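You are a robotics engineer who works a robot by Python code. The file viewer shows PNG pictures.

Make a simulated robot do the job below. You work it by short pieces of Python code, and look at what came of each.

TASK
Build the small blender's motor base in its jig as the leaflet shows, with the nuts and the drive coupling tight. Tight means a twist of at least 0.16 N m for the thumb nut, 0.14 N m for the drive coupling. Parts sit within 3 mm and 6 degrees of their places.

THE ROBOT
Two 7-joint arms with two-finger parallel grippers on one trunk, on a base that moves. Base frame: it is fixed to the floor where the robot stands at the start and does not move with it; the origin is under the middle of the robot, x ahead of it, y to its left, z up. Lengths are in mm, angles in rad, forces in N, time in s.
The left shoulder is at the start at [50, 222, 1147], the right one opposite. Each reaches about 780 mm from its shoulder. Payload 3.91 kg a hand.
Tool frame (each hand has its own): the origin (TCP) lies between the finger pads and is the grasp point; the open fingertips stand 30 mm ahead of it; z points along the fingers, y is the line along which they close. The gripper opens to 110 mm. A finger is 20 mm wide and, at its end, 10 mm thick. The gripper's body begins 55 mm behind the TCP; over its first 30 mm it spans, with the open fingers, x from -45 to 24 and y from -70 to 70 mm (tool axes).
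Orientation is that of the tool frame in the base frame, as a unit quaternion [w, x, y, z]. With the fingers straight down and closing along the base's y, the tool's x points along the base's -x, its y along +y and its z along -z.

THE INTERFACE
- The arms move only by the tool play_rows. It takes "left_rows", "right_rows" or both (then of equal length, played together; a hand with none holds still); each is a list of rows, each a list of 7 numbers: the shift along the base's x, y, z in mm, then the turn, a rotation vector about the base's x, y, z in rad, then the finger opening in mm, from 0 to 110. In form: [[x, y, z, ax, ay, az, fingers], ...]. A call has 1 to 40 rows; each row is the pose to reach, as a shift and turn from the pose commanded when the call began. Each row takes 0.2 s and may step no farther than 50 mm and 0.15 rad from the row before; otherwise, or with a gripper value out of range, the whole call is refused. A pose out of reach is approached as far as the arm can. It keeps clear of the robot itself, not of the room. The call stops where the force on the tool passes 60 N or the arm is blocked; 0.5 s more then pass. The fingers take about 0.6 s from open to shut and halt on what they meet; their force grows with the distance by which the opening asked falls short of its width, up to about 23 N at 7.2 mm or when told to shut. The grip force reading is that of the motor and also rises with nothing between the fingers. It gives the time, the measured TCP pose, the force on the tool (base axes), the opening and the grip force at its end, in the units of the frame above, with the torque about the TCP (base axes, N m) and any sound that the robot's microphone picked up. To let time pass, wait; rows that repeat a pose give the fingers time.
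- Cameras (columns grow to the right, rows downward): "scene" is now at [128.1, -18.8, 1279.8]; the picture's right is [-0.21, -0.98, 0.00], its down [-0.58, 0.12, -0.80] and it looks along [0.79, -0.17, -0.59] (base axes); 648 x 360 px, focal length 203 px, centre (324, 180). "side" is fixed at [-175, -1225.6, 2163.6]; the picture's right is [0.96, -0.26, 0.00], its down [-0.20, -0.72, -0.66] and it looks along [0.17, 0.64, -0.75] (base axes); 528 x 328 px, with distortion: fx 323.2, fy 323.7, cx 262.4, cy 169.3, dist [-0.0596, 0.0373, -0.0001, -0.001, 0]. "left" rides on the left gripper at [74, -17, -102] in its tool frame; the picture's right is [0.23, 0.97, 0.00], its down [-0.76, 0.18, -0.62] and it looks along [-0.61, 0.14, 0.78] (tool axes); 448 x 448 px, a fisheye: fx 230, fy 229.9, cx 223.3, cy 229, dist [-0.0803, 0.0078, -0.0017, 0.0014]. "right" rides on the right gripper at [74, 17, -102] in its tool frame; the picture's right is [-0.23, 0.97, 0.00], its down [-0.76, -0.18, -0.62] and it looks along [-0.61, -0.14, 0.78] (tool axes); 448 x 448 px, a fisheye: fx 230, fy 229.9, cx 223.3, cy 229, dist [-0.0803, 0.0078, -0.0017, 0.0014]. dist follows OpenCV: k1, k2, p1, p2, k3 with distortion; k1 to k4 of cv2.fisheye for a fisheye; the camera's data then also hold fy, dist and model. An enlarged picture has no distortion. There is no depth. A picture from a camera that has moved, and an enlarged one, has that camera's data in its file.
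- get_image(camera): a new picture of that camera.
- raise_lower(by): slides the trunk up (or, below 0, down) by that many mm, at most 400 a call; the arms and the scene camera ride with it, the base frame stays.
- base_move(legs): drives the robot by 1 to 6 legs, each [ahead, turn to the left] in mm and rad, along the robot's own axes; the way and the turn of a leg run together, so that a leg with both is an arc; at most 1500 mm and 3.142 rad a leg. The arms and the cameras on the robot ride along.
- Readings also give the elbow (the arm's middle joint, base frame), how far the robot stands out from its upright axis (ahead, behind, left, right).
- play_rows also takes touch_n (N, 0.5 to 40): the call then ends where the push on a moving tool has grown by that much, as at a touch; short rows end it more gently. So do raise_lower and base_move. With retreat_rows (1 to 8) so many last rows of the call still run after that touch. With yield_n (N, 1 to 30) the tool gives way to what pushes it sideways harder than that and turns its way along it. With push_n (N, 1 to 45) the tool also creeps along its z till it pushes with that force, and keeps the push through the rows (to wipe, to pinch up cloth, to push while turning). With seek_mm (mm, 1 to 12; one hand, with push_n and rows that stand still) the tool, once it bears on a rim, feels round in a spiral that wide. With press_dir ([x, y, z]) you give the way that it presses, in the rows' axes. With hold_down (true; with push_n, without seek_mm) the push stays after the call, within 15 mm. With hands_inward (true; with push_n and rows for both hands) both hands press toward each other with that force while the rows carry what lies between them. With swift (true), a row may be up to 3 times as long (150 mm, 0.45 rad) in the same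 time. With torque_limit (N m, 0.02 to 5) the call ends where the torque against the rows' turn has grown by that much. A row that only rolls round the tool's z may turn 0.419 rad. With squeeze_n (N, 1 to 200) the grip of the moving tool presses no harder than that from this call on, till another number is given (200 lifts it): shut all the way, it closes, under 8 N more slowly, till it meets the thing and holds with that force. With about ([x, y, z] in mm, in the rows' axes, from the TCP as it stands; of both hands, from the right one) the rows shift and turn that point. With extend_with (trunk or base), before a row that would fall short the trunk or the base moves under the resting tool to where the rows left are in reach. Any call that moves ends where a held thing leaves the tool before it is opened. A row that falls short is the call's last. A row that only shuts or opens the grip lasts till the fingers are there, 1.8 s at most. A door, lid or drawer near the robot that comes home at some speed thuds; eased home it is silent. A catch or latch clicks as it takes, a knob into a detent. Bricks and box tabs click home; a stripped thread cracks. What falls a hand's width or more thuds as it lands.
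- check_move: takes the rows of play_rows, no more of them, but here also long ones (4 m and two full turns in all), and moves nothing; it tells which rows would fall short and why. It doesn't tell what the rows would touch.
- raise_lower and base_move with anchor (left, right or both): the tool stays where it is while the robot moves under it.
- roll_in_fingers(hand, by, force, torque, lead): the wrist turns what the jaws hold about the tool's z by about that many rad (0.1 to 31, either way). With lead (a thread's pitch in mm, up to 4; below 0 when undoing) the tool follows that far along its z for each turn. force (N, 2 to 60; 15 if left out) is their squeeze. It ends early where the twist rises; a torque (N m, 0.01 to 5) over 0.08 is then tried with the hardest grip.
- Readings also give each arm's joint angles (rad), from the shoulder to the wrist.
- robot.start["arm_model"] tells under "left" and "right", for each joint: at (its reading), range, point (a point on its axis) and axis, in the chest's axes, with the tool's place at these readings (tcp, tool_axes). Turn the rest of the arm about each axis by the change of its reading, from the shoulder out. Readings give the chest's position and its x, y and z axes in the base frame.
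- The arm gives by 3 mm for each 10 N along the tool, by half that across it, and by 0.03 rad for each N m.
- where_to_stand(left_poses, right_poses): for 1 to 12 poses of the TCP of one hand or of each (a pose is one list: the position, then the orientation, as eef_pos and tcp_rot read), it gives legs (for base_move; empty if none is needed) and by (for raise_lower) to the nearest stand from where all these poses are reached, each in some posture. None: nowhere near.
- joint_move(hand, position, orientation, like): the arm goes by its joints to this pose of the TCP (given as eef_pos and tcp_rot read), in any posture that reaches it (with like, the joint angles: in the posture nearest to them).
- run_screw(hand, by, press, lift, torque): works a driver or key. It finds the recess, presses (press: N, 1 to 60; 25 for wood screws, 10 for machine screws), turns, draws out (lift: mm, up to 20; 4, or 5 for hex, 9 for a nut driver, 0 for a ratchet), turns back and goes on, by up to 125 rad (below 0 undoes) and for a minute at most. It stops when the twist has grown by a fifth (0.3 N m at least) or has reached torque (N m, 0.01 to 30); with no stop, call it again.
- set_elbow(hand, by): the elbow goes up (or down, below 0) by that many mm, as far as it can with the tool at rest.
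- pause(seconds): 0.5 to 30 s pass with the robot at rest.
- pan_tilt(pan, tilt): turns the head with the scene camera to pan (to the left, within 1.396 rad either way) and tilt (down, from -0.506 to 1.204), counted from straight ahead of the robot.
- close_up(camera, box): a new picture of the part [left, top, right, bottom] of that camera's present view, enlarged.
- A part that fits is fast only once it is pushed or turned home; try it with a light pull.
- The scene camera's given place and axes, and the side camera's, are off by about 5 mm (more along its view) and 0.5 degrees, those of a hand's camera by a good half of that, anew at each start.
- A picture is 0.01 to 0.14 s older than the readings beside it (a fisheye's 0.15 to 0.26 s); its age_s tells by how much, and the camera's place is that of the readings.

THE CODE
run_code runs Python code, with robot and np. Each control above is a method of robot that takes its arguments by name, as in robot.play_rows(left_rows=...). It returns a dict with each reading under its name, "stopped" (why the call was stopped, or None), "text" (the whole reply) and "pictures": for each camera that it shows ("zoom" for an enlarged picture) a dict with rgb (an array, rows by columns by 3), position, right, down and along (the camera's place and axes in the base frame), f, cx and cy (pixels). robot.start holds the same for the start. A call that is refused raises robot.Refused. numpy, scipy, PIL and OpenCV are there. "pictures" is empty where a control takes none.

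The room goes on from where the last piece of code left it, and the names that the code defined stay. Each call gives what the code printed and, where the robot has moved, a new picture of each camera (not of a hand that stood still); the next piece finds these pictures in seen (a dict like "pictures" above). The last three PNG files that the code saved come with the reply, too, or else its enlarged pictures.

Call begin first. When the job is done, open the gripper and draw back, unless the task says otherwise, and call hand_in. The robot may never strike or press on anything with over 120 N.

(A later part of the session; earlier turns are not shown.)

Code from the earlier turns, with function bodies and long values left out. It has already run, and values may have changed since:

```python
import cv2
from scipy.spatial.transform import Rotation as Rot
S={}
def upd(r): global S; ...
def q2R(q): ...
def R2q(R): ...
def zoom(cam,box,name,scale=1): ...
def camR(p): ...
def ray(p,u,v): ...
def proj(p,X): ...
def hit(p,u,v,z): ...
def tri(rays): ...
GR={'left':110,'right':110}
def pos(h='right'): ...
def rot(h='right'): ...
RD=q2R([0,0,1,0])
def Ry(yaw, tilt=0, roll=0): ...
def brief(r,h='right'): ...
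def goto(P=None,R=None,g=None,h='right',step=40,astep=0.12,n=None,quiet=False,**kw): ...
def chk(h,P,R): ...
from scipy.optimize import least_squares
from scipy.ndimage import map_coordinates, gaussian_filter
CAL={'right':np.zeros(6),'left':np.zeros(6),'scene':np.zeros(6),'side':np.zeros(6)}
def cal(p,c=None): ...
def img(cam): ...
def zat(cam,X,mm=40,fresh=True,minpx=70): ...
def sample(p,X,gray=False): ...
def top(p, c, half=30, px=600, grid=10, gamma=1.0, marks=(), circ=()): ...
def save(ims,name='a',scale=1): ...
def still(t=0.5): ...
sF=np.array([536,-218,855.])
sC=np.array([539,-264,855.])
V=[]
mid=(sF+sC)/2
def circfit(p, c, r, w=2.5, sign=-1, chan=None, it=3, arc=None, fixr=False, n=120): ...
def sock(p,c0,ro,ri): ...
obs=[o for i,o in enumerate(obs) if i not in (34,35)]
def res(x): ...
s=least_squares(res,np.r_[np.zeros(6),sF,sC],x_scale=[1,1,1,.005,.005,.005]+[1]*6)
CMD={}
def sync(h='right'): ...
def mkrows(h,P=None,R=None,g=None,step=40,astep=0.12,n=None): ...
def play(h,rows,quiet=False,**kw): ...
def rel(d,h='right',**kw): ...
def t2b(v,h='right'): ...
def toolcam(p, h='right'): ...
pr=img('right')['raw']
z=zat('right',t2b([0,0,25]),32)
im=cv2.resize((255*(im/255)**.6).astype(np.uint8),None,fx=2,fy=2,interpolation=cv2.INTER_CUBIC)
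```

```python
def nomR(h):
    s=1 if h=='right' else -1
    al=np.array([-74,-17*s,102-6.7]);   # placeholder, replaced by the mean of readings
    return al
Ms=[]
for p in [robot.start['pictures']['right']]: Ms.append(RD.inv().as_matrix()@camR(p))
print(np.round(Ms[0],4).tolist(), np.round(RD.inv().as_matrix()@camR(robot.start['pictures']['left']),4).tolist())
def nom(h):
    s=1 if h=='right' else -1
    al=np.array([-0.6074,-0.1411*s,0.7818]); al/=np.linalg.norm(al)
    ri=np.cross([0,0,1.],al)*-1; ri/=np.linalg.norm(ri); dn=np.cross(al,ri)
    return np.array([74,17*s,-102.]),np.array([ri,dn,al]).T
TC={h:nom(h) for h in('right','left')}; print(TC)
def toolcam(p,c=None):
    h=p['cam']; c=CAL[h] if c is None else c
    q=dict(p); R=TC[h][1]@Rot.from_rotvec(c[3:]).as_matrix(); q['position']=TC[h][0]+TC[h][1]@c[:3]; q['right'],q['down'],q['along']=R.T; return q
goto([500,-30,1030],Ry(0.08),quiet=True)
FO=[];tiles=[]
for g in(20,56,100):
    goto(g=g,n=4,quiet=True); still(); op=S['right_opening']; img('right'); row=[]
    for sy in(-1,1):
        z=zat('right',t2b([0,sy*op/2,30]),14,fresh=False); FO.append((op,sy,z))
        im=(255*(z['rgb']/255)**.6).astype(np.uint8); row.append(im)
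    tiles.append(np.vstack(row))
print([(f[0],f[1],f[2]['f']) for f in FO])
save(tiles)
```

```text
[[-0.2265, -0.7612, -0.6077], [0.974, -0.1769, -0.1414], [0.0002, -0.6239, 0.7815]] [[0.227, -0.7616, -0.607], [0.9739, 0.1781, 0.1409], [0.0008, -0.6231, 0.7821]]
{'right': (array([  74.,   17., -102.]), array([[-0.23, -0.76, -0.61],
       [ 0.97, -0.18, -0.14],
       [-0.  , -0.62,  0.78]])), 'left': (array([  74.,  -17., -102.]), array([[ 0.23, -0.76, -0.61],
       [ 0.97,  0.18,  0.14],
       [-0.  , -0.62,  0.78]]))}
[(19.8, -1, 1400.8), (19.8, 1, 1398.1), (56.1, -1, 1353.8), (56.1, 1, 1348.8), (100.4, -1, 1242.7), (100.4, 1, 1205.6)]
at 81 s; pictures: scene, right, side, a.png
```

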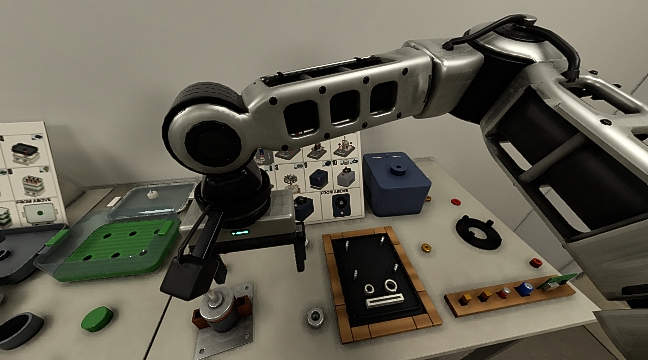

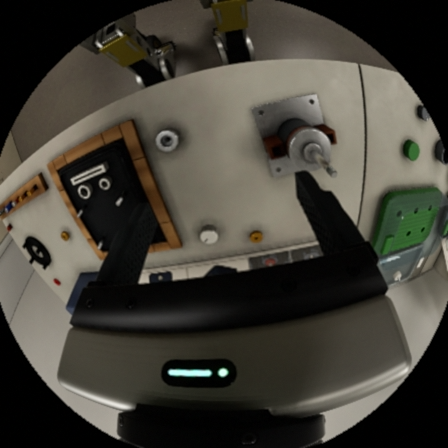

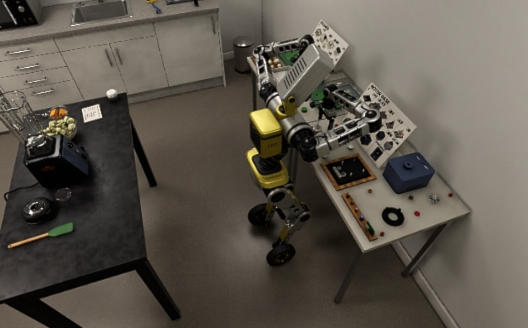

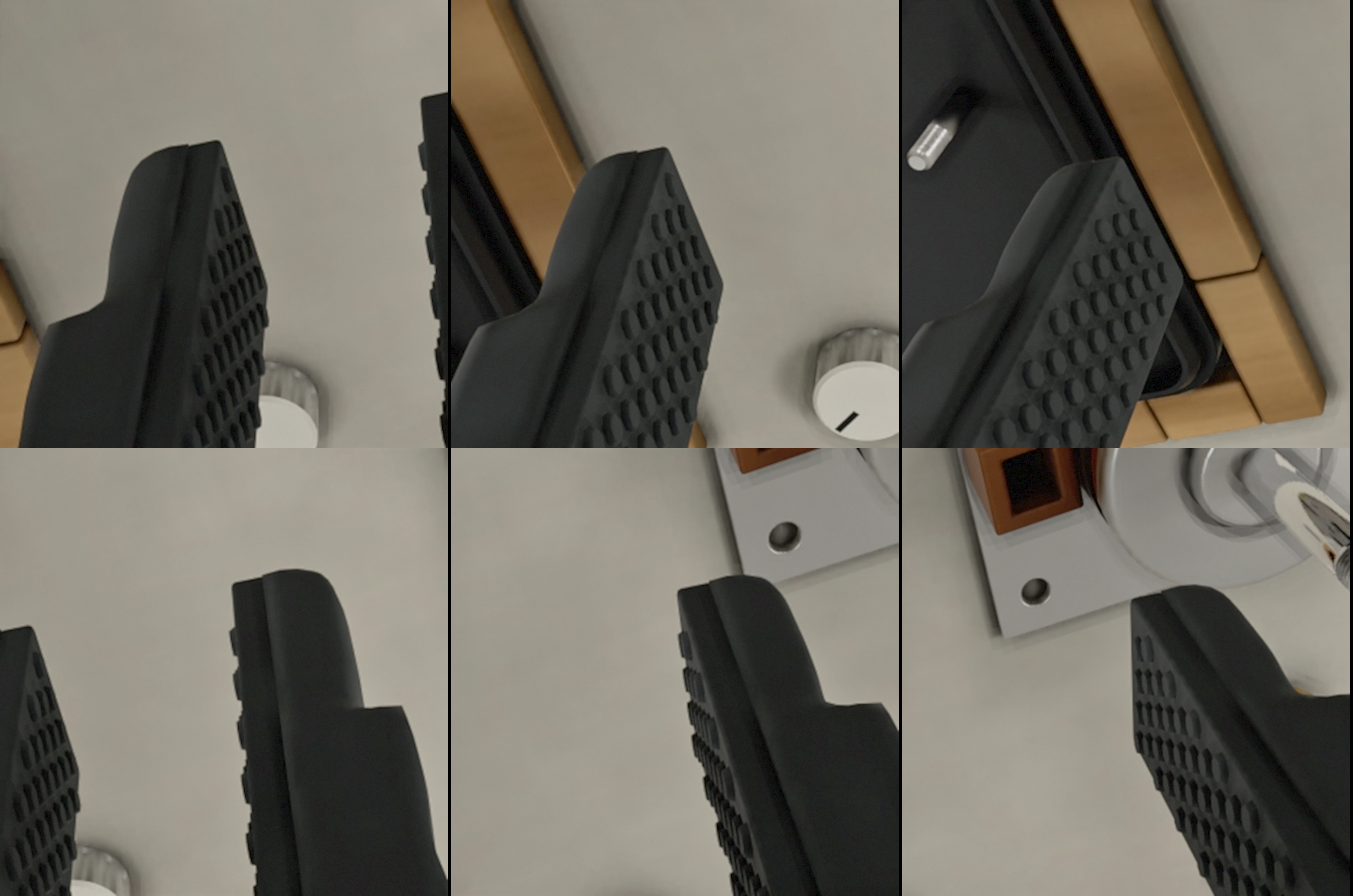

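```python
FP=[(0,1,(220,140)),(0,-1,(267.5,289)),(1,1,(232,135)),(2,1,(217,147)),(2,-1,(272,286)),(3,1,(226.5,142)),(4,1,(221,156)),(4,-1,(281,280)),(5,1,(229,152)),(5,-1,(232,287))]
def res2(x,wf=4):
    o=list(res(x[:12]))
    for i,sx,uv in FP:
        op,sy,z=FO[i]; O,d=ray(toolcam(z['raw'],x[:6]),*uv); X=np.array([sx*x[12],sy*(op/2+x[13]),30]); e=(X-O)-d*((X-O)@d); o+=list(e*wf)
    return np.array(o)
s=least_squares(res2,np.r_[s.x[:12],9.5,0.5],x_scale=[1,1,1,.005,.005,.005]+[1]*8)
print(s.x[:3],s.x[3:6]*57.3,s.x[6:]); print(np.linalg.norm(s.fun[-30:].reshape(-1,3),axis=1)/4); print(np.sqrt(np.mean(s.fun[:-36]**2)*3))
CAL['right']=s.x[:6].copy(); sF=s.x[6:9].copy(); sC=s.x[9:12].copy()
print(toolcam(FO[0][2]['raw'])['position'])
```

```text
[ 0.72 -1.92 -2.39] [0.15 0.14 0.06] [ 533.36 -216.24  846.29  536.46 -264.29  846.16    9.63    0.95]
[0.03 0.3  0.09 0.1  0.22 0.08 0.3  0.23 0.18 0.58]
0.7976703087484898
[  76.75   18.38 -102.67]
at 81 s; pictures: none, as the robot has not moved
```

```python
goto([575,-50,1000],Ry(0.08),g=10,quiet=True)
goto([575,-50,885])
r=rel([0,0,-45],step=3,touch_n=2.5)
r=still(); brief(r)
rel([0,0,15]); rel([0,0,90],quiet=True)
```

```text
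r pos [576.5, -46.5, 884.4] rv [0.002, -0.002, 0.076] F [-0.3, 0.4, -0.3] M [-0.01, 0.05, -0.01] op 9.3 gf 0.2
r pos [576.3, -46.7, 849.7] rv [0.002, -0.002, 0.076] F [0.6, 0.1, 0.6] M [0.03, 0.0, 0.0] op 9.3 gf 0.1 STOP: stopped in row 13 (right hand): the force on the tool changed by as much as was asked; the commanded pose now lies on the row's line, as far along as the tool got stopped in row 13 (right hand): the force on the tool changed by as much as was asked; the commanded pose now lies on the row's line, as far along as the tool got
r pos [576.2, -46.8, 849.8] rv [0.004, -0.002, 0.076] F [0.0, -0.5, 0.7] M [-0.04, 0.02, 0.02] op 9.5 gf 0.1 meanF [-0.3, -0.11, 0.27]
r pos [576.1, -47.6, 863.1] rv [0.004, -0.002, 0.076] F [0.8, -0.1, -0.2] M [0.02, 0.03, 0.02] op 9.5 gf 0.1
at 89 s; pictures: scene, right, side
```

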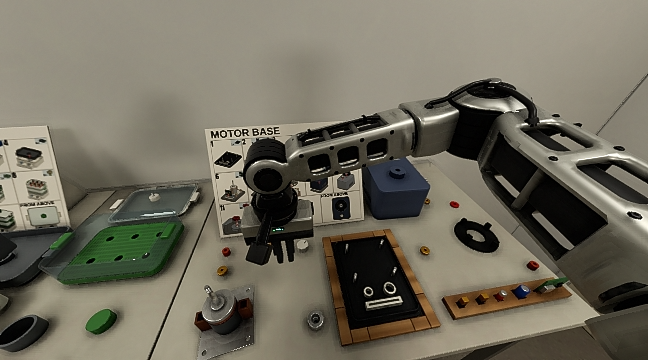

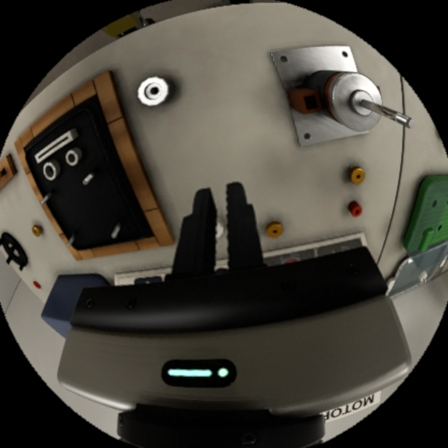

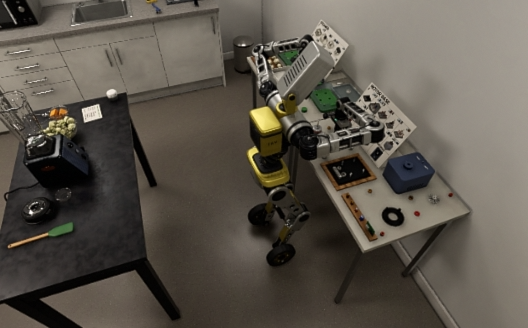

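```python
ZT=819.7
def brief(r,h='right'):
    s=f"{h[0]} pos {r[h+'_eef_pos']} rv {np.round((q2R(r[h+'_tcp_rot'])*RD.inv()).as_rotvec(),3).tolist()} F {r[h+'_contact_force']} M {r[h+'_moment']} op {r[h+'_opening']} gf {r[h+'_finger_force']}"
    if h+'_mean force' in r: s+=f" meanF {r[h+'_mean force']}"
    known=('clock','left_','right_','trunk travel','robot x','stands out','chest ','head pan','left joints allow','right joints allow')
    ex=[l.replace("; the commanded pose now lies on the row's line, as far along as the tool got",'') for l in r['text'].split('\n') if l and not l.startswith(known)]
    print(s,*ex)
def play(h,rows,quiet=False,**kw):
    r=upd(robot.play_rows(**{h+'_rows':rows},**kw)); GR[h]=rows[-1][6]
    P=CMD[h][0]+rows[-1][:3]; R=Rot.from_rotvec(rows[-1][3:6])*CMD[h][1]
    odd=r['stopped'] or 'out of reach' in r['text']
    dR=rot(h)*R.inv()
    if odd or any(k in kw for k in('push_n','yield_n','about')) or np.linalg.norm(P-pos(h))>6:
        CMD[h]=(pos(h),R if dR.magnitude()<0.02 else rot(h))
    else:
        a=0.3 if np.linalg.norm(rows[-1][:3])>8 and np.linalg.norm(r[h+'_contact_force'])<8 else 0
        CMD[h]=(P+a*(pos(h)-P),Rot.from_rotvec(dR.as_rotvec()*a*0.7)*R)
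    if not quiet or odd: brief(r,h)
    return r
POST=np.array([[563,-192,858],[637,-187,858],[643,-279,858],[569,-285,858.]])
CON=np.array([510,-243,846.])
JV=[]
for P,yaw in [([590,-240,945],0.08),([660,-235,945],0.08),([590,-190,945],1.2),([590,-290,945],-1.1)]:
    goto(P,Ry(yaw),g=110,quiet=True); still(); img('right')
    JV.append([zat('right',X,mm,fresh=False) for X,mm in [(POST[0],15),(POST[1],15),(POST[2],15),(POST[3],15),(sF,15),(sC,18),(CON,45)]])
goto([590,-240,960],Ry(0.08),quiet=True)
save([np.vstack([top(v[i],POST[i],16,200,0) for v in JV]) for i in range(4)]+[np.vstack([top(v[6],CON,44,400,0)[100:300] for v in JV])])
```

```text
at 102 s; pictures: scene, right, side, a.png
```

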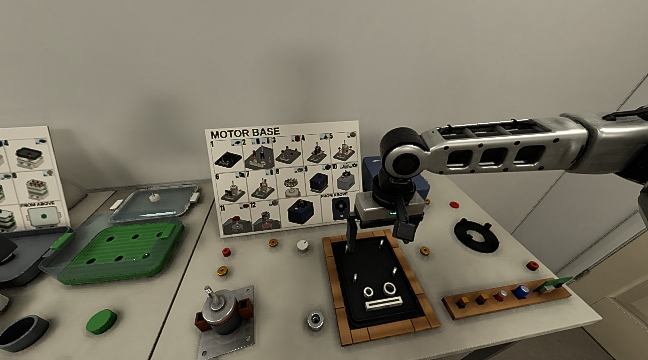

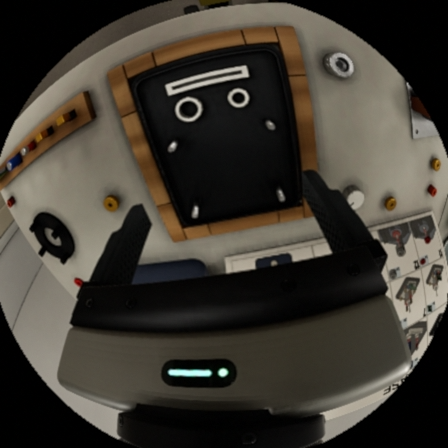

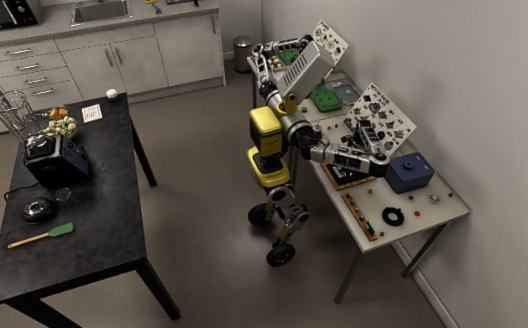

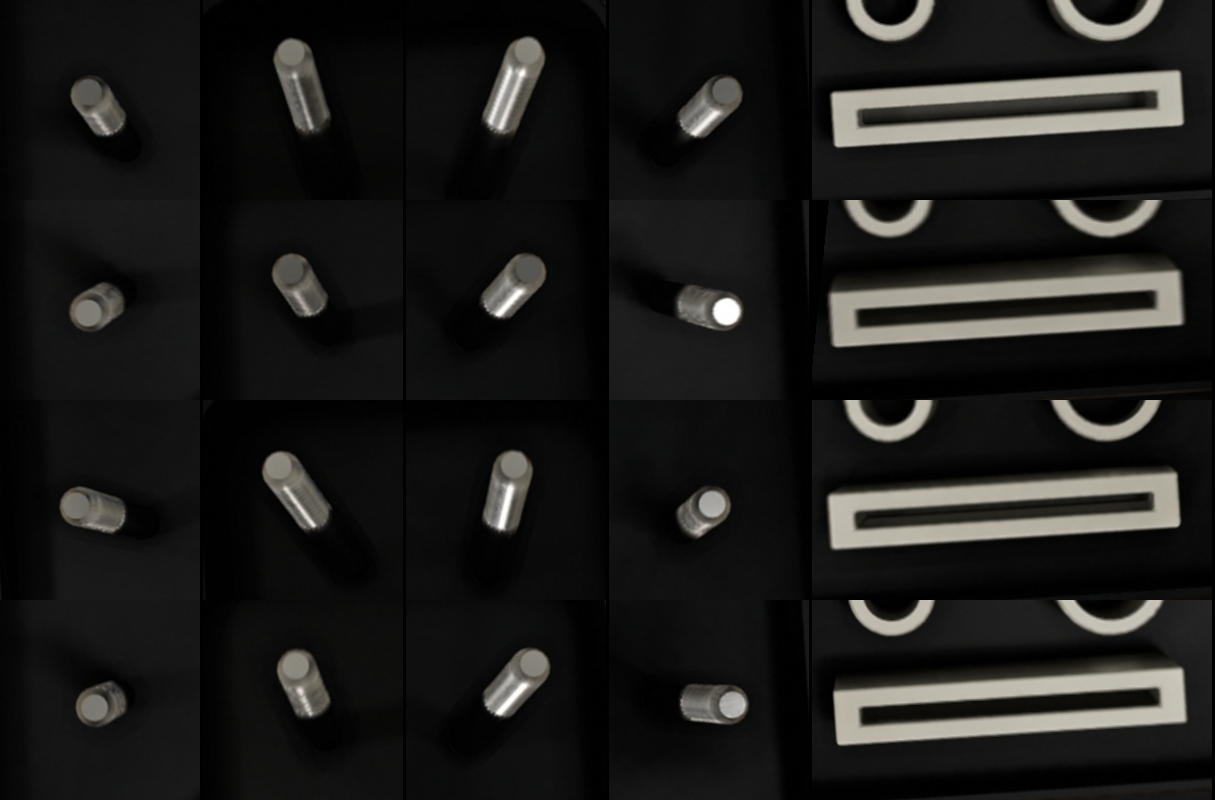

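```python
def tpx(c,half,px,u,v): s=2*half/px; return np.array([c[0]-(v-px/2)*s,c[1]-(u-px/2)*s,c[2]])
tips=[[(89,93),(88,52),(122,51),(115,91)],[(88,113),(87,69),(122,68),(117,111)],[(76,106),(75,65),(107,65),(103,103)],[(94,108),(92,64),(127,63),(124,105)]]
slots=[[(857,109),(858,128),(1157,90),(1158,109)],[(856,309),(857,328),(1156,290),(1157,309)],[(855,512),(856,530),(1152,492),(1153,511)],[(860,708),(861,726),(1160,688),(1161,706)]]
OB=[]
for i,v in enumerate(JV):
    for k in range(4):
        X=tpx(POST[k],16,200,tips[i][k][0]+.5,tips[i][k][1]+.5); O=v[k]['position']; OB.append((i,k,O,(X-O)/np.linalg.norm(X-O)))
        X=tpx(CON,44,400,slots[i][k][0]-812+.5,slots[i][k][1]-200*i+100+.5); OB.append((i,6+k,O,(X-O)/np.linalg.norm(X-O)))
    for k,(c0,ro,ri) in enumerate([(sF,9.6,6.4),(sC,12.6,9.4)]):
        X,ra,rb=sock(v[4+k],c0,ro,ri); print(X,round(ra,2),round(rb,2)); OB.append((i,4+k,O,(X-O)/np.linalg.norm(X-O)))
def ba(OB,X0,sp=0.6,sr=0.003,sm=0.1):
    nv=max(o[0] for o in OB)+1; X0=np.array(X0,float); n=len(X0)
    def f(x):
        X=x[:3*n].reshape(-1,3); D=x[3*n:].reshape(-1,6); o=[]
        for i,k,O,d in OB:
            O2=O+D[i,:3]; d2=d+np.cross(D[i,3:],d); o+=list(np.cross(X[k]-O2,d2)/sm)
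        return np.r_[o,(D[:,:3]/sp).ravel(),(D[:,3:]/sr).ravel()]
    s=least_squares(f,np.r_[X0.ravel(),np.zeros(6*nv)],x_scale='jac')
    return s.x[:3*n].reshape(-1,3),s.x[3*n:].reshape(-1,6),np.sqrt(np.mean(s.fun[:3*len(OB)]**2))*sm
X,D,e=ba(OB,list(POST)+[sF,sC]+[CON]*4); print(X,e); print(D[:,:3],D[:,3:]*1000)
print([np.linalg.norm(X[i]-X[(i+1)%4]) for i in range(4)], np.linalg.norm(X[4]-X[5]))
print(np.arctan2(*(X[1]-X[0]+X[2]-X[3])[[1,0]]),np.arctan2(*(X[0]-X[3]+X[1]-X[2])[[1,0]])-np.pi/2,np.arctan2(*(X[6]-X[8]+X[7]-X[9])[[1,0]])-np.pi/2)
```

```text
[ 532.62 -216.16  846.29] 9.55 6.35
[ 535.67 -264.24  846.16] 12.54 9.35
[ 533.43 -215.89  846.29] 9.59 6.32
[ 536.5  -263.98  846.16] 12.59 9.24
[ 532.56 -215.83  846.29] 9.53 6.33
[ 535.63 -263.79  846.16] 12.53 9.31
[ 533.77 -216.47  846.29] 9.57 6.33
[ 536.95 -264.64  846.16] 12.56 9.38
[[ 561.68 -192.05  868.2 ]
 [ 638.3  -187.08  867.96]
 [ 644.01 -279.41  868.05]
 [ 567.69 -284.25  868.44]
 [ 533.13 -216.    846.09]
 [ 536.22 -264.12  846.02]
 [ 508.29 -209.15  848.01]
 [ 504.22 -209.34  847.84]
 [ 512.67 -274.17  848.74]
 [ 508.55 -274.44  848.52]] 0.0504990754803632
[[ 0.19 -0.24  0.1 ]
 [-0.13  0.02 -0.32]
 [ 0.31 -0.2   0.53]
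 [-0.36  0.42 -0.31]] [[ 1.71 -1.51  1.37]
 [-0.62  1.19  0.46]
 [-0.78 -1.61 -0.64]
 [ 0.17  1.37 -2.04]]
[np.float64(76.78110206381923), np.float64(92.5099453520601), np.float64(76.48013775765797), np.float64(92.39222950838553)] 48.2160726334574
0.06404376680465633 0.06347869617868263 0.06674154566237922
at 102 s; pictures: none, as the robot has not moved
```

```python
JY=0.0642; JC=X[:4].mean(0); JC[2]=0
RJ=Rot.from_rotvec([0,0,JY])
def J(u,v,z): return JC+RJ.apply([u,v,0])+[0,0,z]
print(JC,RJ.inv().apply(X-JC))
RV=[]
RK=[[495,-405,850],[498,-440,850],[502,-480,850],[506,-525,850],[510,-590,850]]
for P in ([575,-440,975],[540,-540,975],[620,-560,975]):
    goto(P,Ry(0.08),g=110,quiet=True); still(); img('right')
    RV.append([zat('right',Xk,mm,fresh=False) for Xk,mm in [([497,-425,840],50),([504,-502,840],50),([510,-590,840],55)]])
save([np.vstack([top(v[i],c,45,400,10) for v in RV]) for i,c in enumerate([[497,-425,855],[504,-502,855],[510,-590,865]])])
```

```text
[ 602.92 -235.7     0.  ] [[-38.36  46.2  868.2 ]
 [ 38.42  46.25 867.96]
 [ 38.21 -46.26 868.05]
 [-38.27 -46.19 868.44]
 [-68.38  24.13 846.09]
 [-68.39 -24.08 846.02]
 [-92.73  32.57 848.01]
 [-96.8   32.63 847.84]
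 [-92.54 -32.61 848.74]
 [-96.66 -32.61 848.52]]
at 107 s; pictures: scene, right, side, a.png
```

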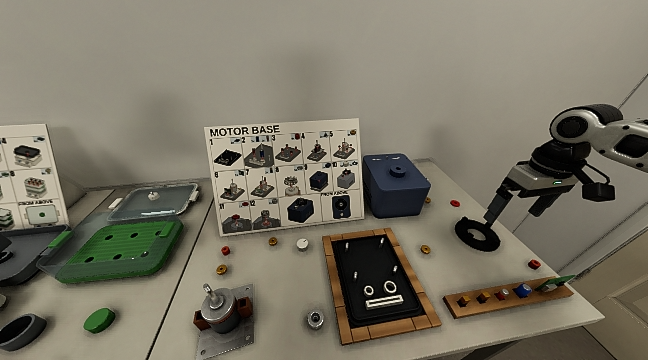

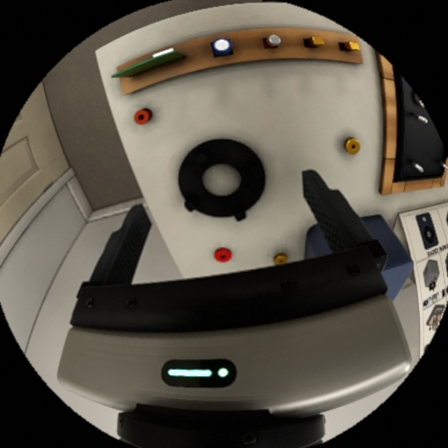

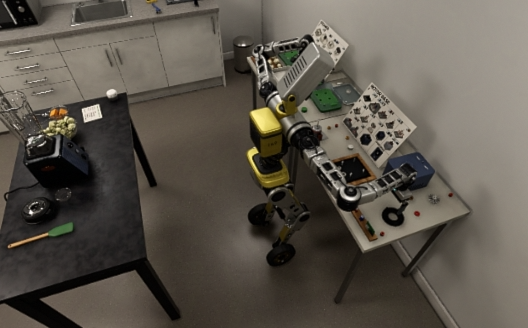

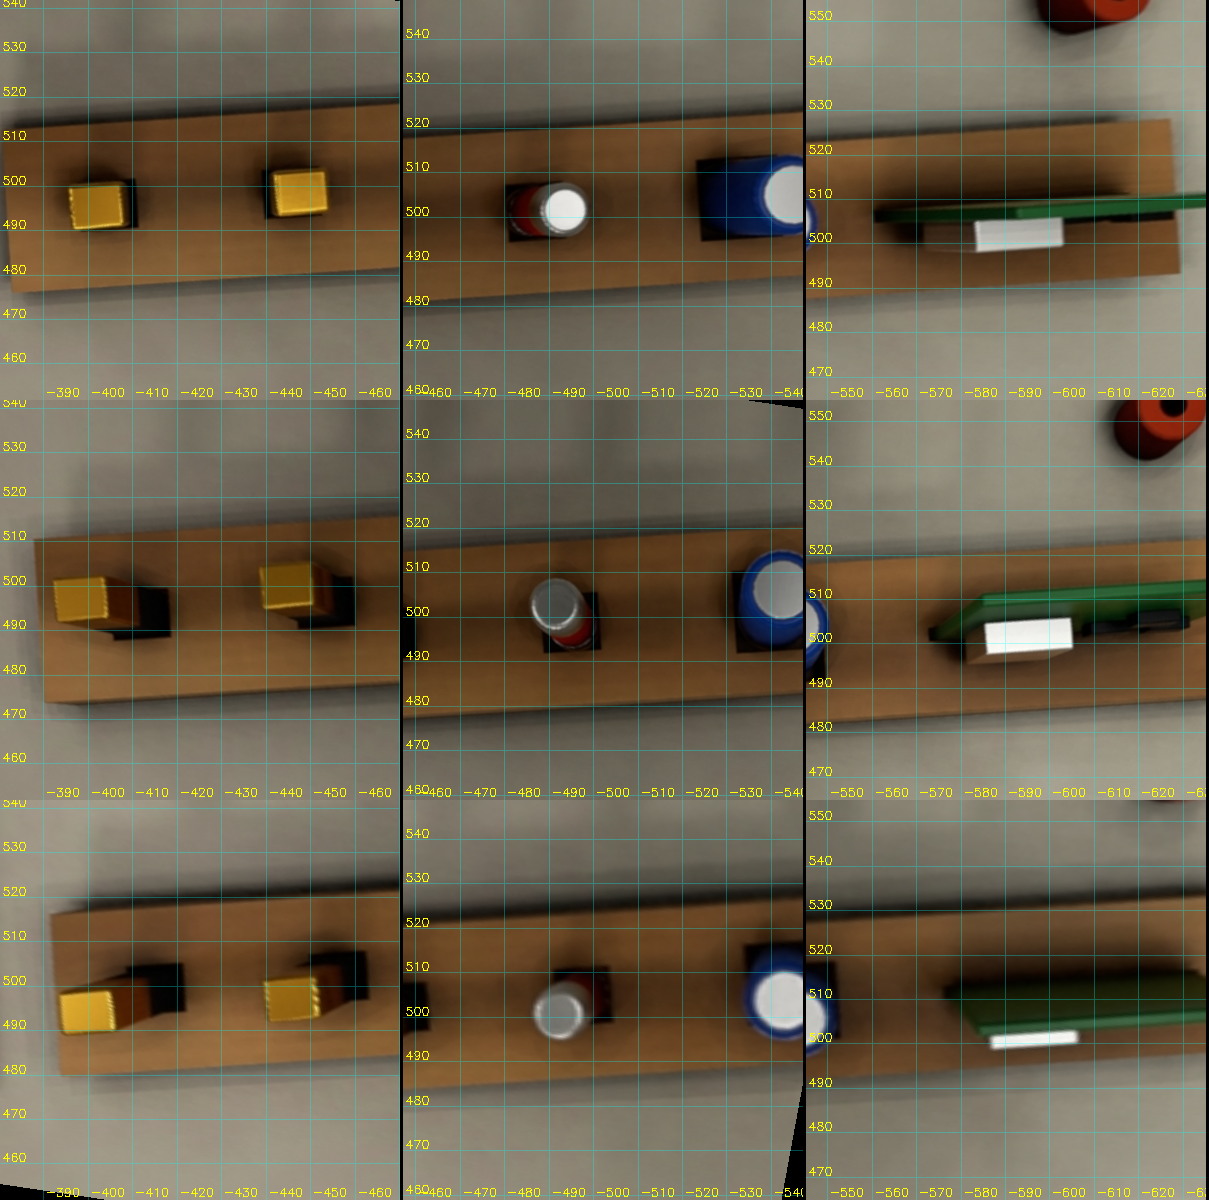

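```python
def rayto(p,X): O=np.array(p['position'],float); return O,(X-O)/np.linalg.norm(X-O)
cs=[[497,-425,855],[504,-502,855],[510,-590,865]]
RP={}
for n,i,uvs in [('b1',0,[(96,206),(81,198),(87,211)]),('b2',0,[(300,192),(287,185),(292,198)]),('fuse',1,[(163,209),(152,203),(155,214)]),('cap',1,[(390,194),(379,188),(382,199)]),('pcbL',2,[(211,211),(177,199),(175,229)]),('rack',0,[(12,292),(44,302),(62,275)])]:
    RP[n],e=tri([rayto(v[i],tpx(cs[i],45,400,*uv)) for v,uv in zip(RV,uvs)]); print(n,RP[n],e)
```

```text
b1 [ 495.96 -402.42  860.85] [0.3  0.89 0.9 ]
b2 [ 498.9  -447.23  860.35] [0.25 0.83 0.93]
fuse [ 502.02 -492.43  859.74] [0.21 0.63 0.68]
cap [ 505.34 -542.43  859.77] [0.23 0.63 0.68]
pcbL [ 506.69 -581.24  879.82] [0.27 0.45 0.71]
rack [ 474.58 -378.87  835.08] [0.23 1.1  1.14]
at 107 s; pictures: none, as the robot has not moved
```

```python
def b2t(X,h='right'): return rot(h).inv().apply(np.array(X)-pos(h))
def camtool(p):
    # tool pose implied by this picture's camera pose
    t=toolcam(p['raw']); R=camR(p)@camR(t).T; return np.array(p['position'])-R@t['position'],Rot.from_matrix(R)
cap=RP['cap']
goto([cap[0],cap[1],960],Ry(JY),g=40,quiet=True)
goto([cap[0],cap[1],cap[2]+30+8]); still()
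z=zat('right',cap,25); c,r,e=circfit(z,cap,6.3,2,-1); print(c,r,e); T,R=camtool(z); print(T,pos(),c-T)
save([z,top(z,cap,20,448,5,circ=[(*c[:2],r)])])
```

```text
r pos [505.0, -542.1, 896.3] rv [-0.002, 0.0, 0.064] F [-0.6, 0.3, 1.2] M [0.0, 0.0, 0.01] op 40.5 gf 0.1
[ 504.22 -542.57  859.77] 6.532703611873416 0.0018131406566352691
[ 504.79 -541.19  897.86] [ 504.3 -541.3  896.9] [ -0.57  -1.38 -38.09]
at 110 s; pictures: scene, right, side, a.png
```

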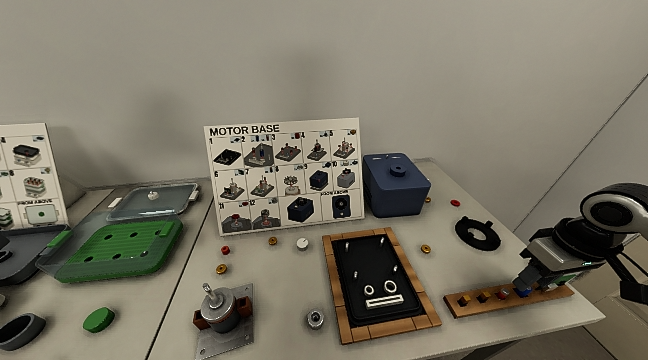

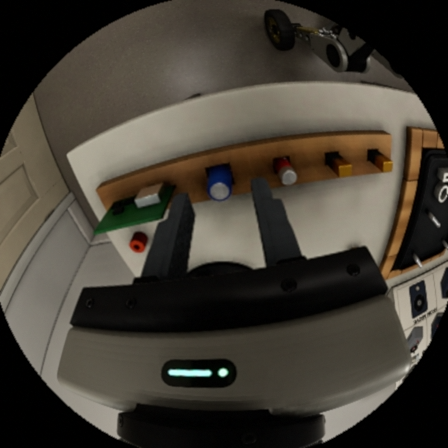

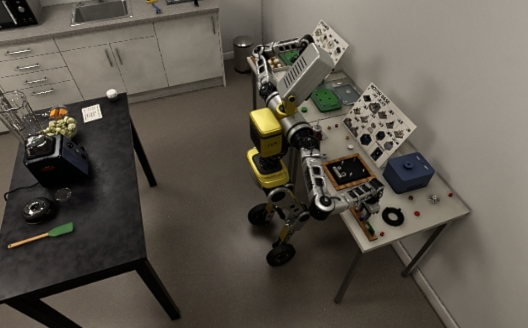

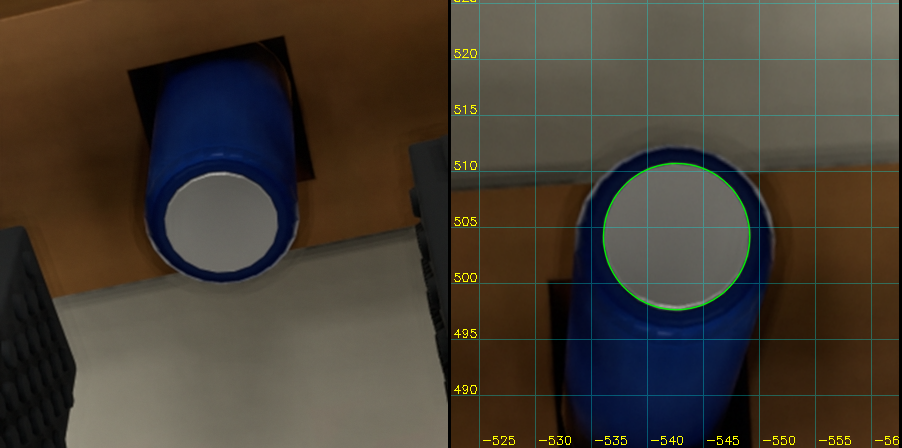

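```python
def grip(g=0,h='right',quiet=False,**kw):
    return play(h,[[0,0,0,0,0,0,g]]*2,quiet,**kw)
grip(27,quiet=True)
rel([c[0]-T[0]+0.2,c[1]-T[1],0],quiet=True)
r=goto([*CMD['right'][0][:2],873.5],step=6,touch_n=3)
r=grip(0); 
r=rel([0,0,6],step=3)
r=rel([0,0,40],step=10); r=still(); brief(r)
z=zat('right',t2b([0,0,30]),28); zt=toolcam(z['raw'])
c,r,e=circfit(zt,[0,0,13.5],6.5,2,-1); print(c,r,e)
save([z])
```

```text
r pos [505.3, -543.6, 874.0] rv [-0.002, -0.002, 0.064] F [-0.5, -0.2, -0.2] M [0.0, 0.0, -0.02] op 27.4 gf 0.0
r pos [505.3, -543.6, 873.8] rv [-0.004, -0.002, 0.064] F [-0.4, -0.1, -0.4] M [-0.02, -0.04, 0.0] op 16.6 gf 22.5 meanF [0.11, 0.09, 0.18]
r pos [505.1, -543.6, 879.6] rv [-0.002, -0.002, 0.064] F [0.7, -0.2, -0.1] M [-0.01, -0.04, 0.01] op 16.6 gf 22.8
r pos [503.4, -544.3, 920.3] rv [-0.002, -0.002, 0.064] F [-0.9, 0.3, 0.2] M [0.02, 0.06, -0.05] op 16.6 gf 22.9
r pos [503.6, -544.6, 920.0] rv [-0.002, -0.002, 0.064] F [0.0, 0.0, 0.3] M [0.01, 0.0, -0.03] op 16.6 gf 22.9 meanF [0.28, -0.05, 0.03]
[ 1.8   0.08 13.5 ] 6.480290561541668 0.0018802332858234992
at 116 s; pictures: scene, right, side, a.png
```

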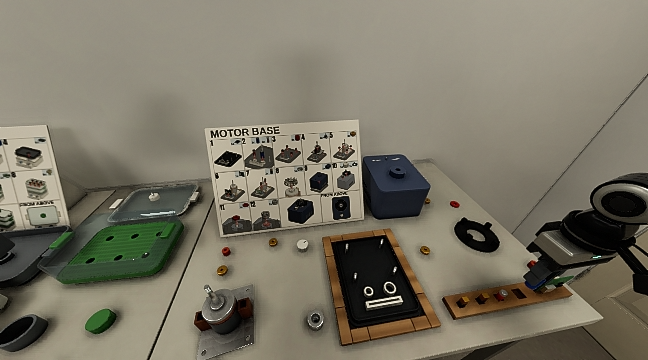

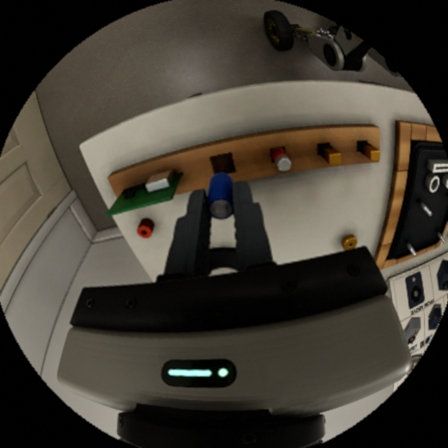

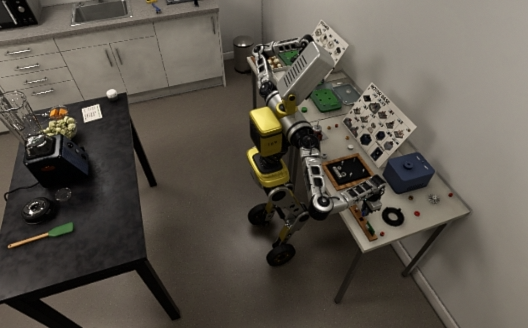

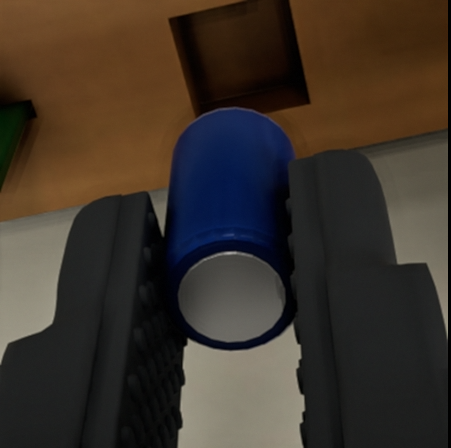

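```python
def axisz(zt,uv,x):
    O,d=ray(zt,*uv); return O+d*(x-O[0])/d[0]
print(axisz(zt,(228,108),1.3+8.7))
sF=X[4].copy(); sC=X[5].copy(); JX=X.copy()
goto([520,-400,960],quiet=True)
goto([sC[0]+1.3,sC[1],925],Ry(JY),quiet=True)
goto([sC[0]+1.3,sC[1],915]); still()
z=zat('right',sC,36); T,R=camtool(z)
a=circfit(z,sC,12.55,1.8,-1,arc=(np.pi*.45,np.pi*1.55)); b=circfit(z,sC,9.35,1.8,1,arc=(np.pi*.45,np.pi*1.55)); print(a,b,T,pos())
save([z,top(z,sC,20,448,5,circ=[(*a[0][:2],a[1]),(*b[0][:2],b[1])])])
```

```text
[10.    1.31 48.98]
r pos [538.7, -264.9, 914.8] rv [0.002, 0.0, 0.064] F [-0.4, 0.8, -0.9] M [-0.01, 0.01, -0.01] op 16.6 gf 22.7
(array([ 536.  , -264.68,  846.02]), np.float64(12.55738693776735), 0.0005472405127116781) (array([ 536.26, -264.73,  846.02]), np.float64(9.381968042690747), 0.0005829223231767473) [ 537.62 -265.14  915.27] [ 538.4 -264.9  915. ]
at 120 s; pictures: scene, right, side, a.png
```

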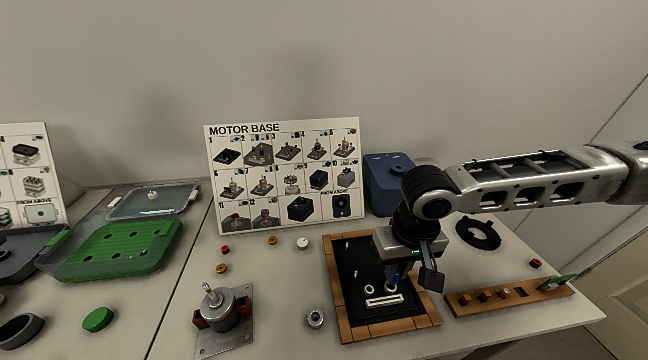

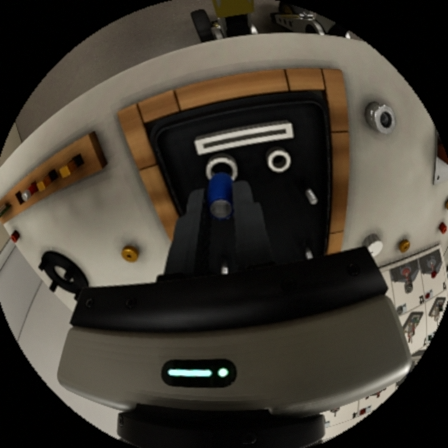

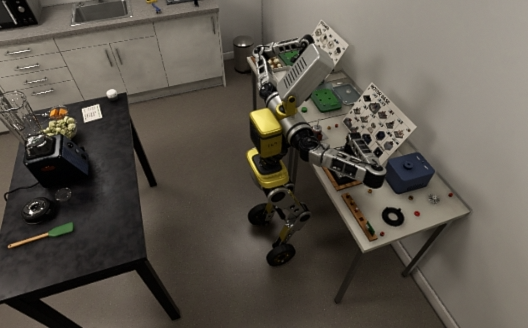

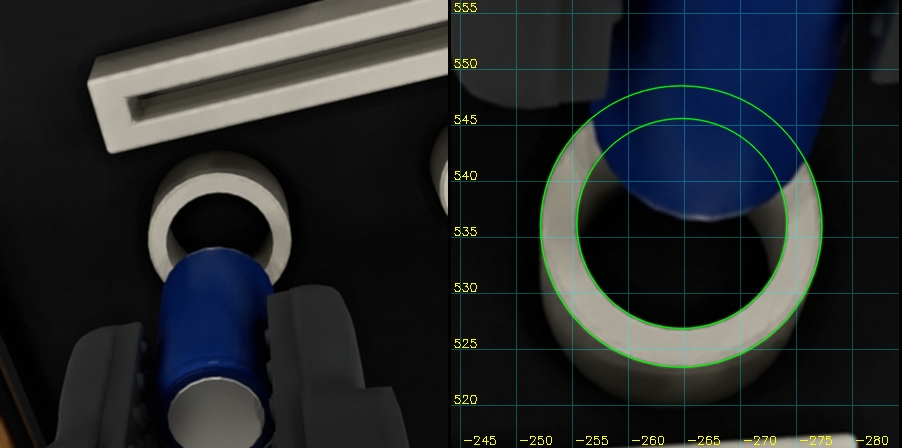

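```python
rel([-0.15,0.5,-15],step=5); still()
z1=zat('right',sC,26)
r=rel([0,0,-22],step=1.5,touch_n=4); r=still(); brief(r)
z2=zat('right',sC,26)
save([z1,z2])
```

```text
r pos [537.6, -263.6, 899.7] rv [0.0, 0.002, 0.062] F [-0.1, 0.4, -0.4] M [-0.02, -0.01, 0.01] op 16.6 gf 22.8
r pos [537.5, -263.9, 889.1] rv [0.0, 0.0, 0.062] F [0.2, 0.1, -0.2] M [0.01, -0.01, 0.0] op 16.6 gf 23.3 stopped in row 10 (right hand): the force on the tool changed by as much as was asked
r pos [537.5, -263.9, 889.1] rv [0.0, 0.0, 0.062] F [0.2, 0.1, -1.0] M [-0.01, 0.0, 0.01] op 16.6 gf 22.9 meanF [0.13, 0.13, -1.46]
at 124 s; pictures: scene, right, side, a.png
```

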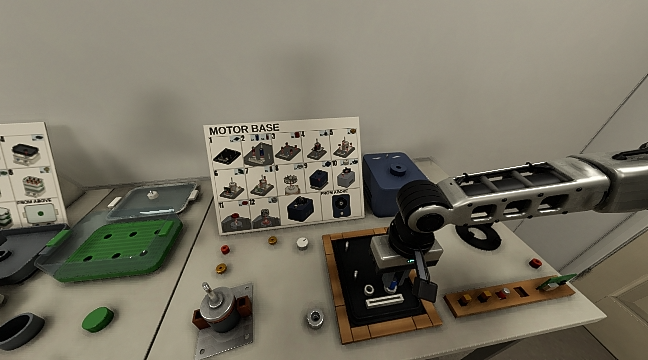

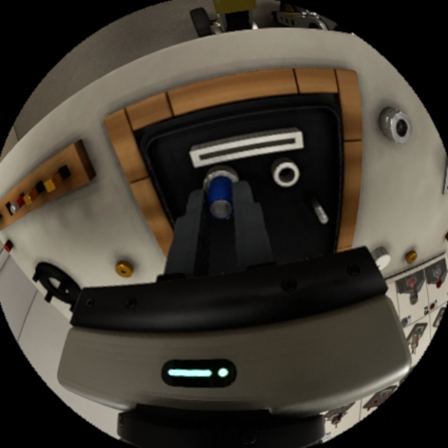

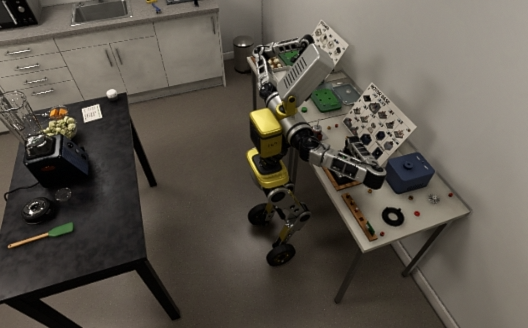

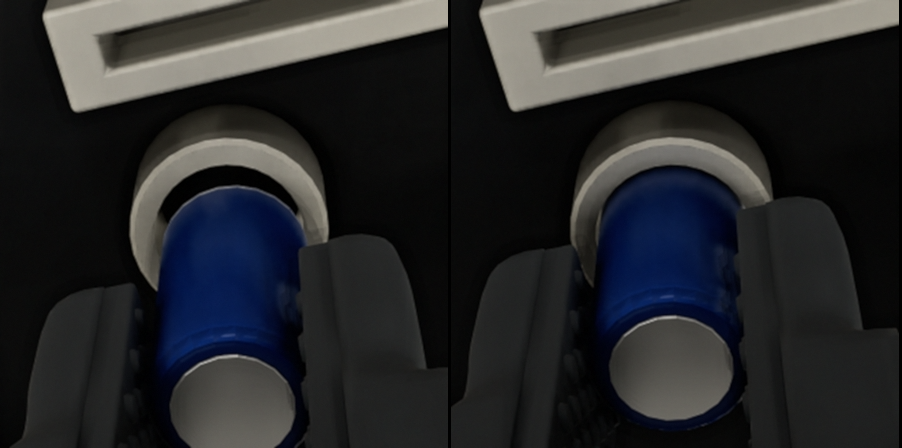

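```python
def press(total,lim,step=1.0,h='right',d=(0,0,-1)):
    out=[]
    for i in range(int(np.ceil(total/step))):
        r=play(h,[[*(np.array(d,float)*step),0,0,0,GR[h]]]*3,quiet=True)
        F=np.array(r.get(h+'_mean force',r[h+'_contact_force']))
        ex=[l for l in r['text'].split('\n') if 'sound' in l or 'click' in l or 'hear' in l]
        print(pos(h),F,S[h+'_opening'],*ex)
        if -F@np.array(d)>lim or r['stopped']: break
    return r
r=press(14,16)
z2=zat('right',sC,26); zt=toolcam(z2['raw']); print(circfit(zt,[1.8,0,13.5],6.5,2,-1))
save([z2])
```

```text
[ 537.5 -263.9  889.1] [-0.05 -0.27 -0.05] 16.6
[ 537.5 -263.9  889.1] [-0.64 -0.33  2.78] 16.6
[ 537.5 -263.9  889. ] [-0.32 -0.74  5.27] 16.6
[ 537.8 -263.9  888.6] [-0.53 -0.45  6.28] 16.6
[ 535.8 -264.7  887.7] [-1.33 -1.14  8.55] 16.6
[ 537.6 -263.7  887.4] [-1.4  -2.94  7.54] 16.6
[ 537.1 -262.8  885.7] [-0.93 -2.44  6.69] 16.6
[ 537.  -263.9  885. ] [-1.54 -1.61  6.53] 16.6 heard: snap
[ 537.  -263.7  884.5] [-1.4  -2.93  7.08] 16.6
[ 537.9 -264.2  883.9] [-2.   -4.17 10.47] 16.6
[ 537.9 -264.1  883.8] [-1.84 -4.19 13.06] 16.6
[ 537.9 -264.1  883.8] [-2.37 -4.69 16.06] 16.6
(array([ 1.83,  0.04, 13.5 ]), np.float64(6.464205282214515), 0.0019013485742039862)
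at 132 s; pictures: scene, right, side, a.png
```

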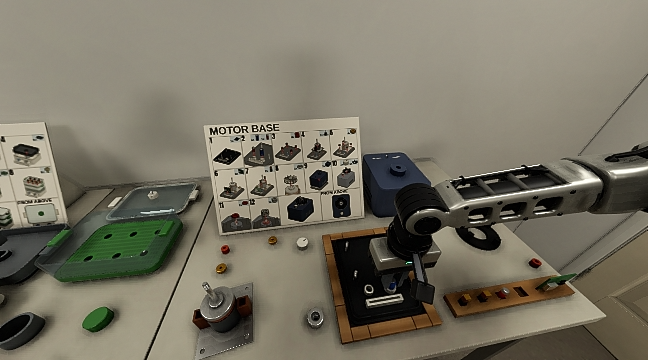

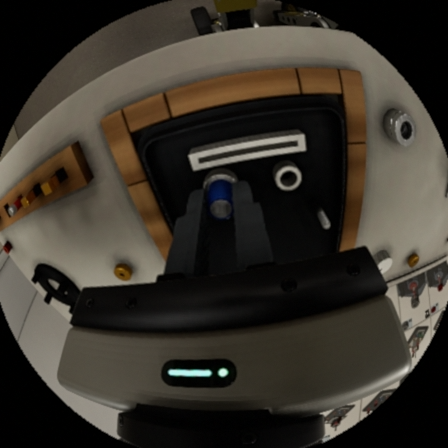

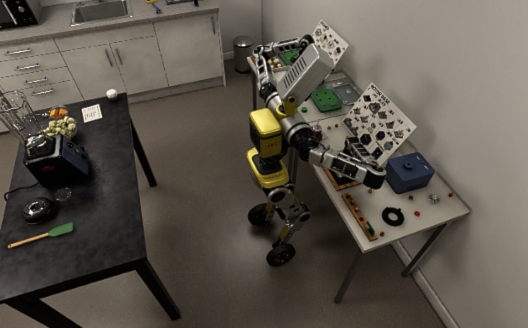

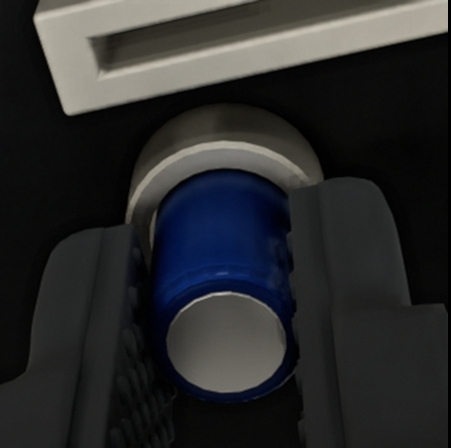

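```python
print(CMD['right'][0])
rel([0,0,4.5]); grip(28); rel([0,0,25],step=8,quiet=True); sync(); goto([*pos()[:2],960],Ry(JY),quiet=True)
fu=RP['fuse']
goto([fu[0],fu[1],950],g=26,quiet=True)
goto([fu[0],fu[1],fu[2]+38]); still()
z=zat('right',fu,22); c,r,e=circfit(z,fu,4.8,1.5,0); print(c,r,e); T,R=camtool(z); print(T,pos(),c-T)
save([z,top(z,fu,15,448,5,circ=[(*c[:2],r)])])
```

```text
[ 537.9 -264.1  883.8]
r pos [537.9, -264.2, 883.8] rv [-0.002, 0.0, 0.064] F [-1.0, -3.7, 2.9] M [-0.12, 0.03, -0.01] op 16.6 gf 22.9
r pos [538.2, -264.1, 881.7] rv [0.0, 0.0, 0.062] F [0.6, 0.4, 0.2] M [0.02, -0.01, 0.0] op 27.6 gf 0.0 meanF [-0.31, -0.53, 0.65]
r pos [502.6, -492.4, 896.6] rv [-0.002, 0.002, 0.064] F [-0.4, -0.2, -0.2] M [-0.03, 0.02, 0.0] op 26.0 gf 0.1
[ 501.09 -492.48  859.74] 5.542652965945076 0.18021918717400726
[ 501.83 -491.49  896.44] [ 501.2 -491.8  898.3] [ -0.74  -0.99 -36.7 ]
at 139 s; pictures: scene, right, side, a.png
```

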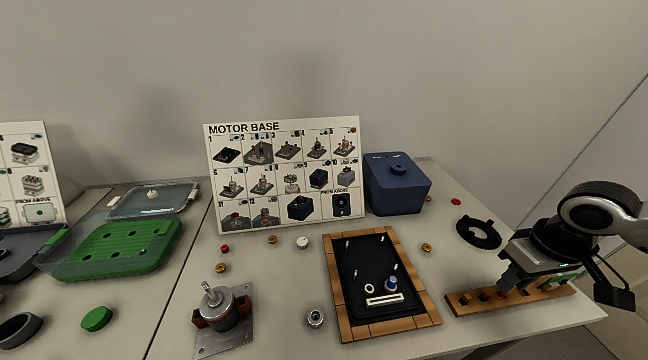

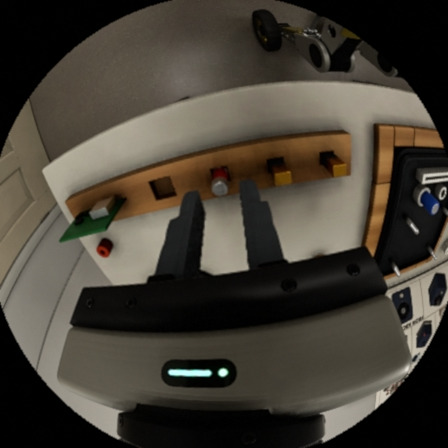

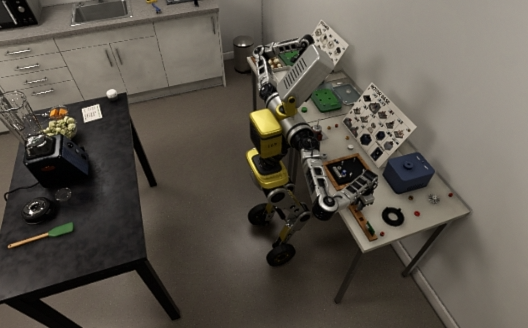

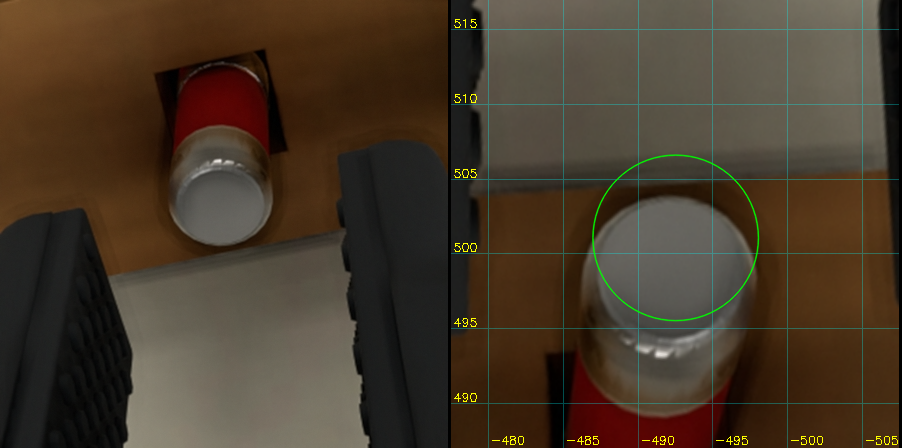

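```python
c,r,e=circfit(z,[499.2,-492.4,fu[2]],4.6,0.6,0); print(c,r,e)
for v in RV:
    o,d=rayto(v[1],fu); print(circfit(v[1],fu,4.6,1.0,0))
rel([-1.5,-0.8,0],quiet=True)
r=goto([*CMD['right'][0][:2],873.5],step=6,touch_n=3)
r=grip(0); 
r=rel([0,0,6],step=3)
r=rel([0,0,40],step=10); r=still(); brief(r)
z=zat('right',t2b([0,0,30]),24); zt=toolcam(z['raw'])
save([z,top(zt,[0,0,14],15,448,5),top(zt,[0,0,49],15,448,5)])
```

```text
[ 499.13 -492.04  859.74] 4.884559745419412 0.11628003837327103
(array([ 501.68, -492.12,  859.74]), np.float64(4.3864520374632), 0.0016700615145617411)
(array([ 501.61, -491.89,  859.74]), np.float64(4.906241457079978), 0.08486811908571035)
(array([ 501.44, -492.59,  859.74]), np.float64(4.730276488403615), 0.1473833397717094)
r pos [499.2, -492.4, 873.3] rv [-0.002, 0.002, 0.062] F [-0.4, 0.8, 0.2] M [0.02, 0.0, 0.02] op 26.0 gf 0.1
r pos [499.1, -492.4, 873.3] rv [-0.002, 0.002, 0.062] F [0.1, -0.1, 1.0] M [0.05, 0.01, -0.01] op 10.6 gf 23.2 meanF [0.1, 0.13, 0.41]
r pos [500.3, -492.9, 880.7] rv [-0.002, -0.002, 0.062] F [-0.4, 0.1, -0.3] M [0.02, -0.01, 0.0] op 10.6 gf 23.0
r pos [500.8, -493.1, 919.5] rv [-0.002, 0.002, 0.064] F [0.3, 1.3, 0.5] M [-0.01, -0.04, 0.02] op 10.6 gf 22.9
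r pos [500.7, -493.1, 919.7] rv [-0.002, 0.0, 0.064] F [-0.5, -0.1, 0.0] M [0.01, 0.01, -0.02] op 10.6 gf 22.5 meanF [-0.14, -0.12, 0.09]
at 144 s; pictures: scene, right, side, a.png
```

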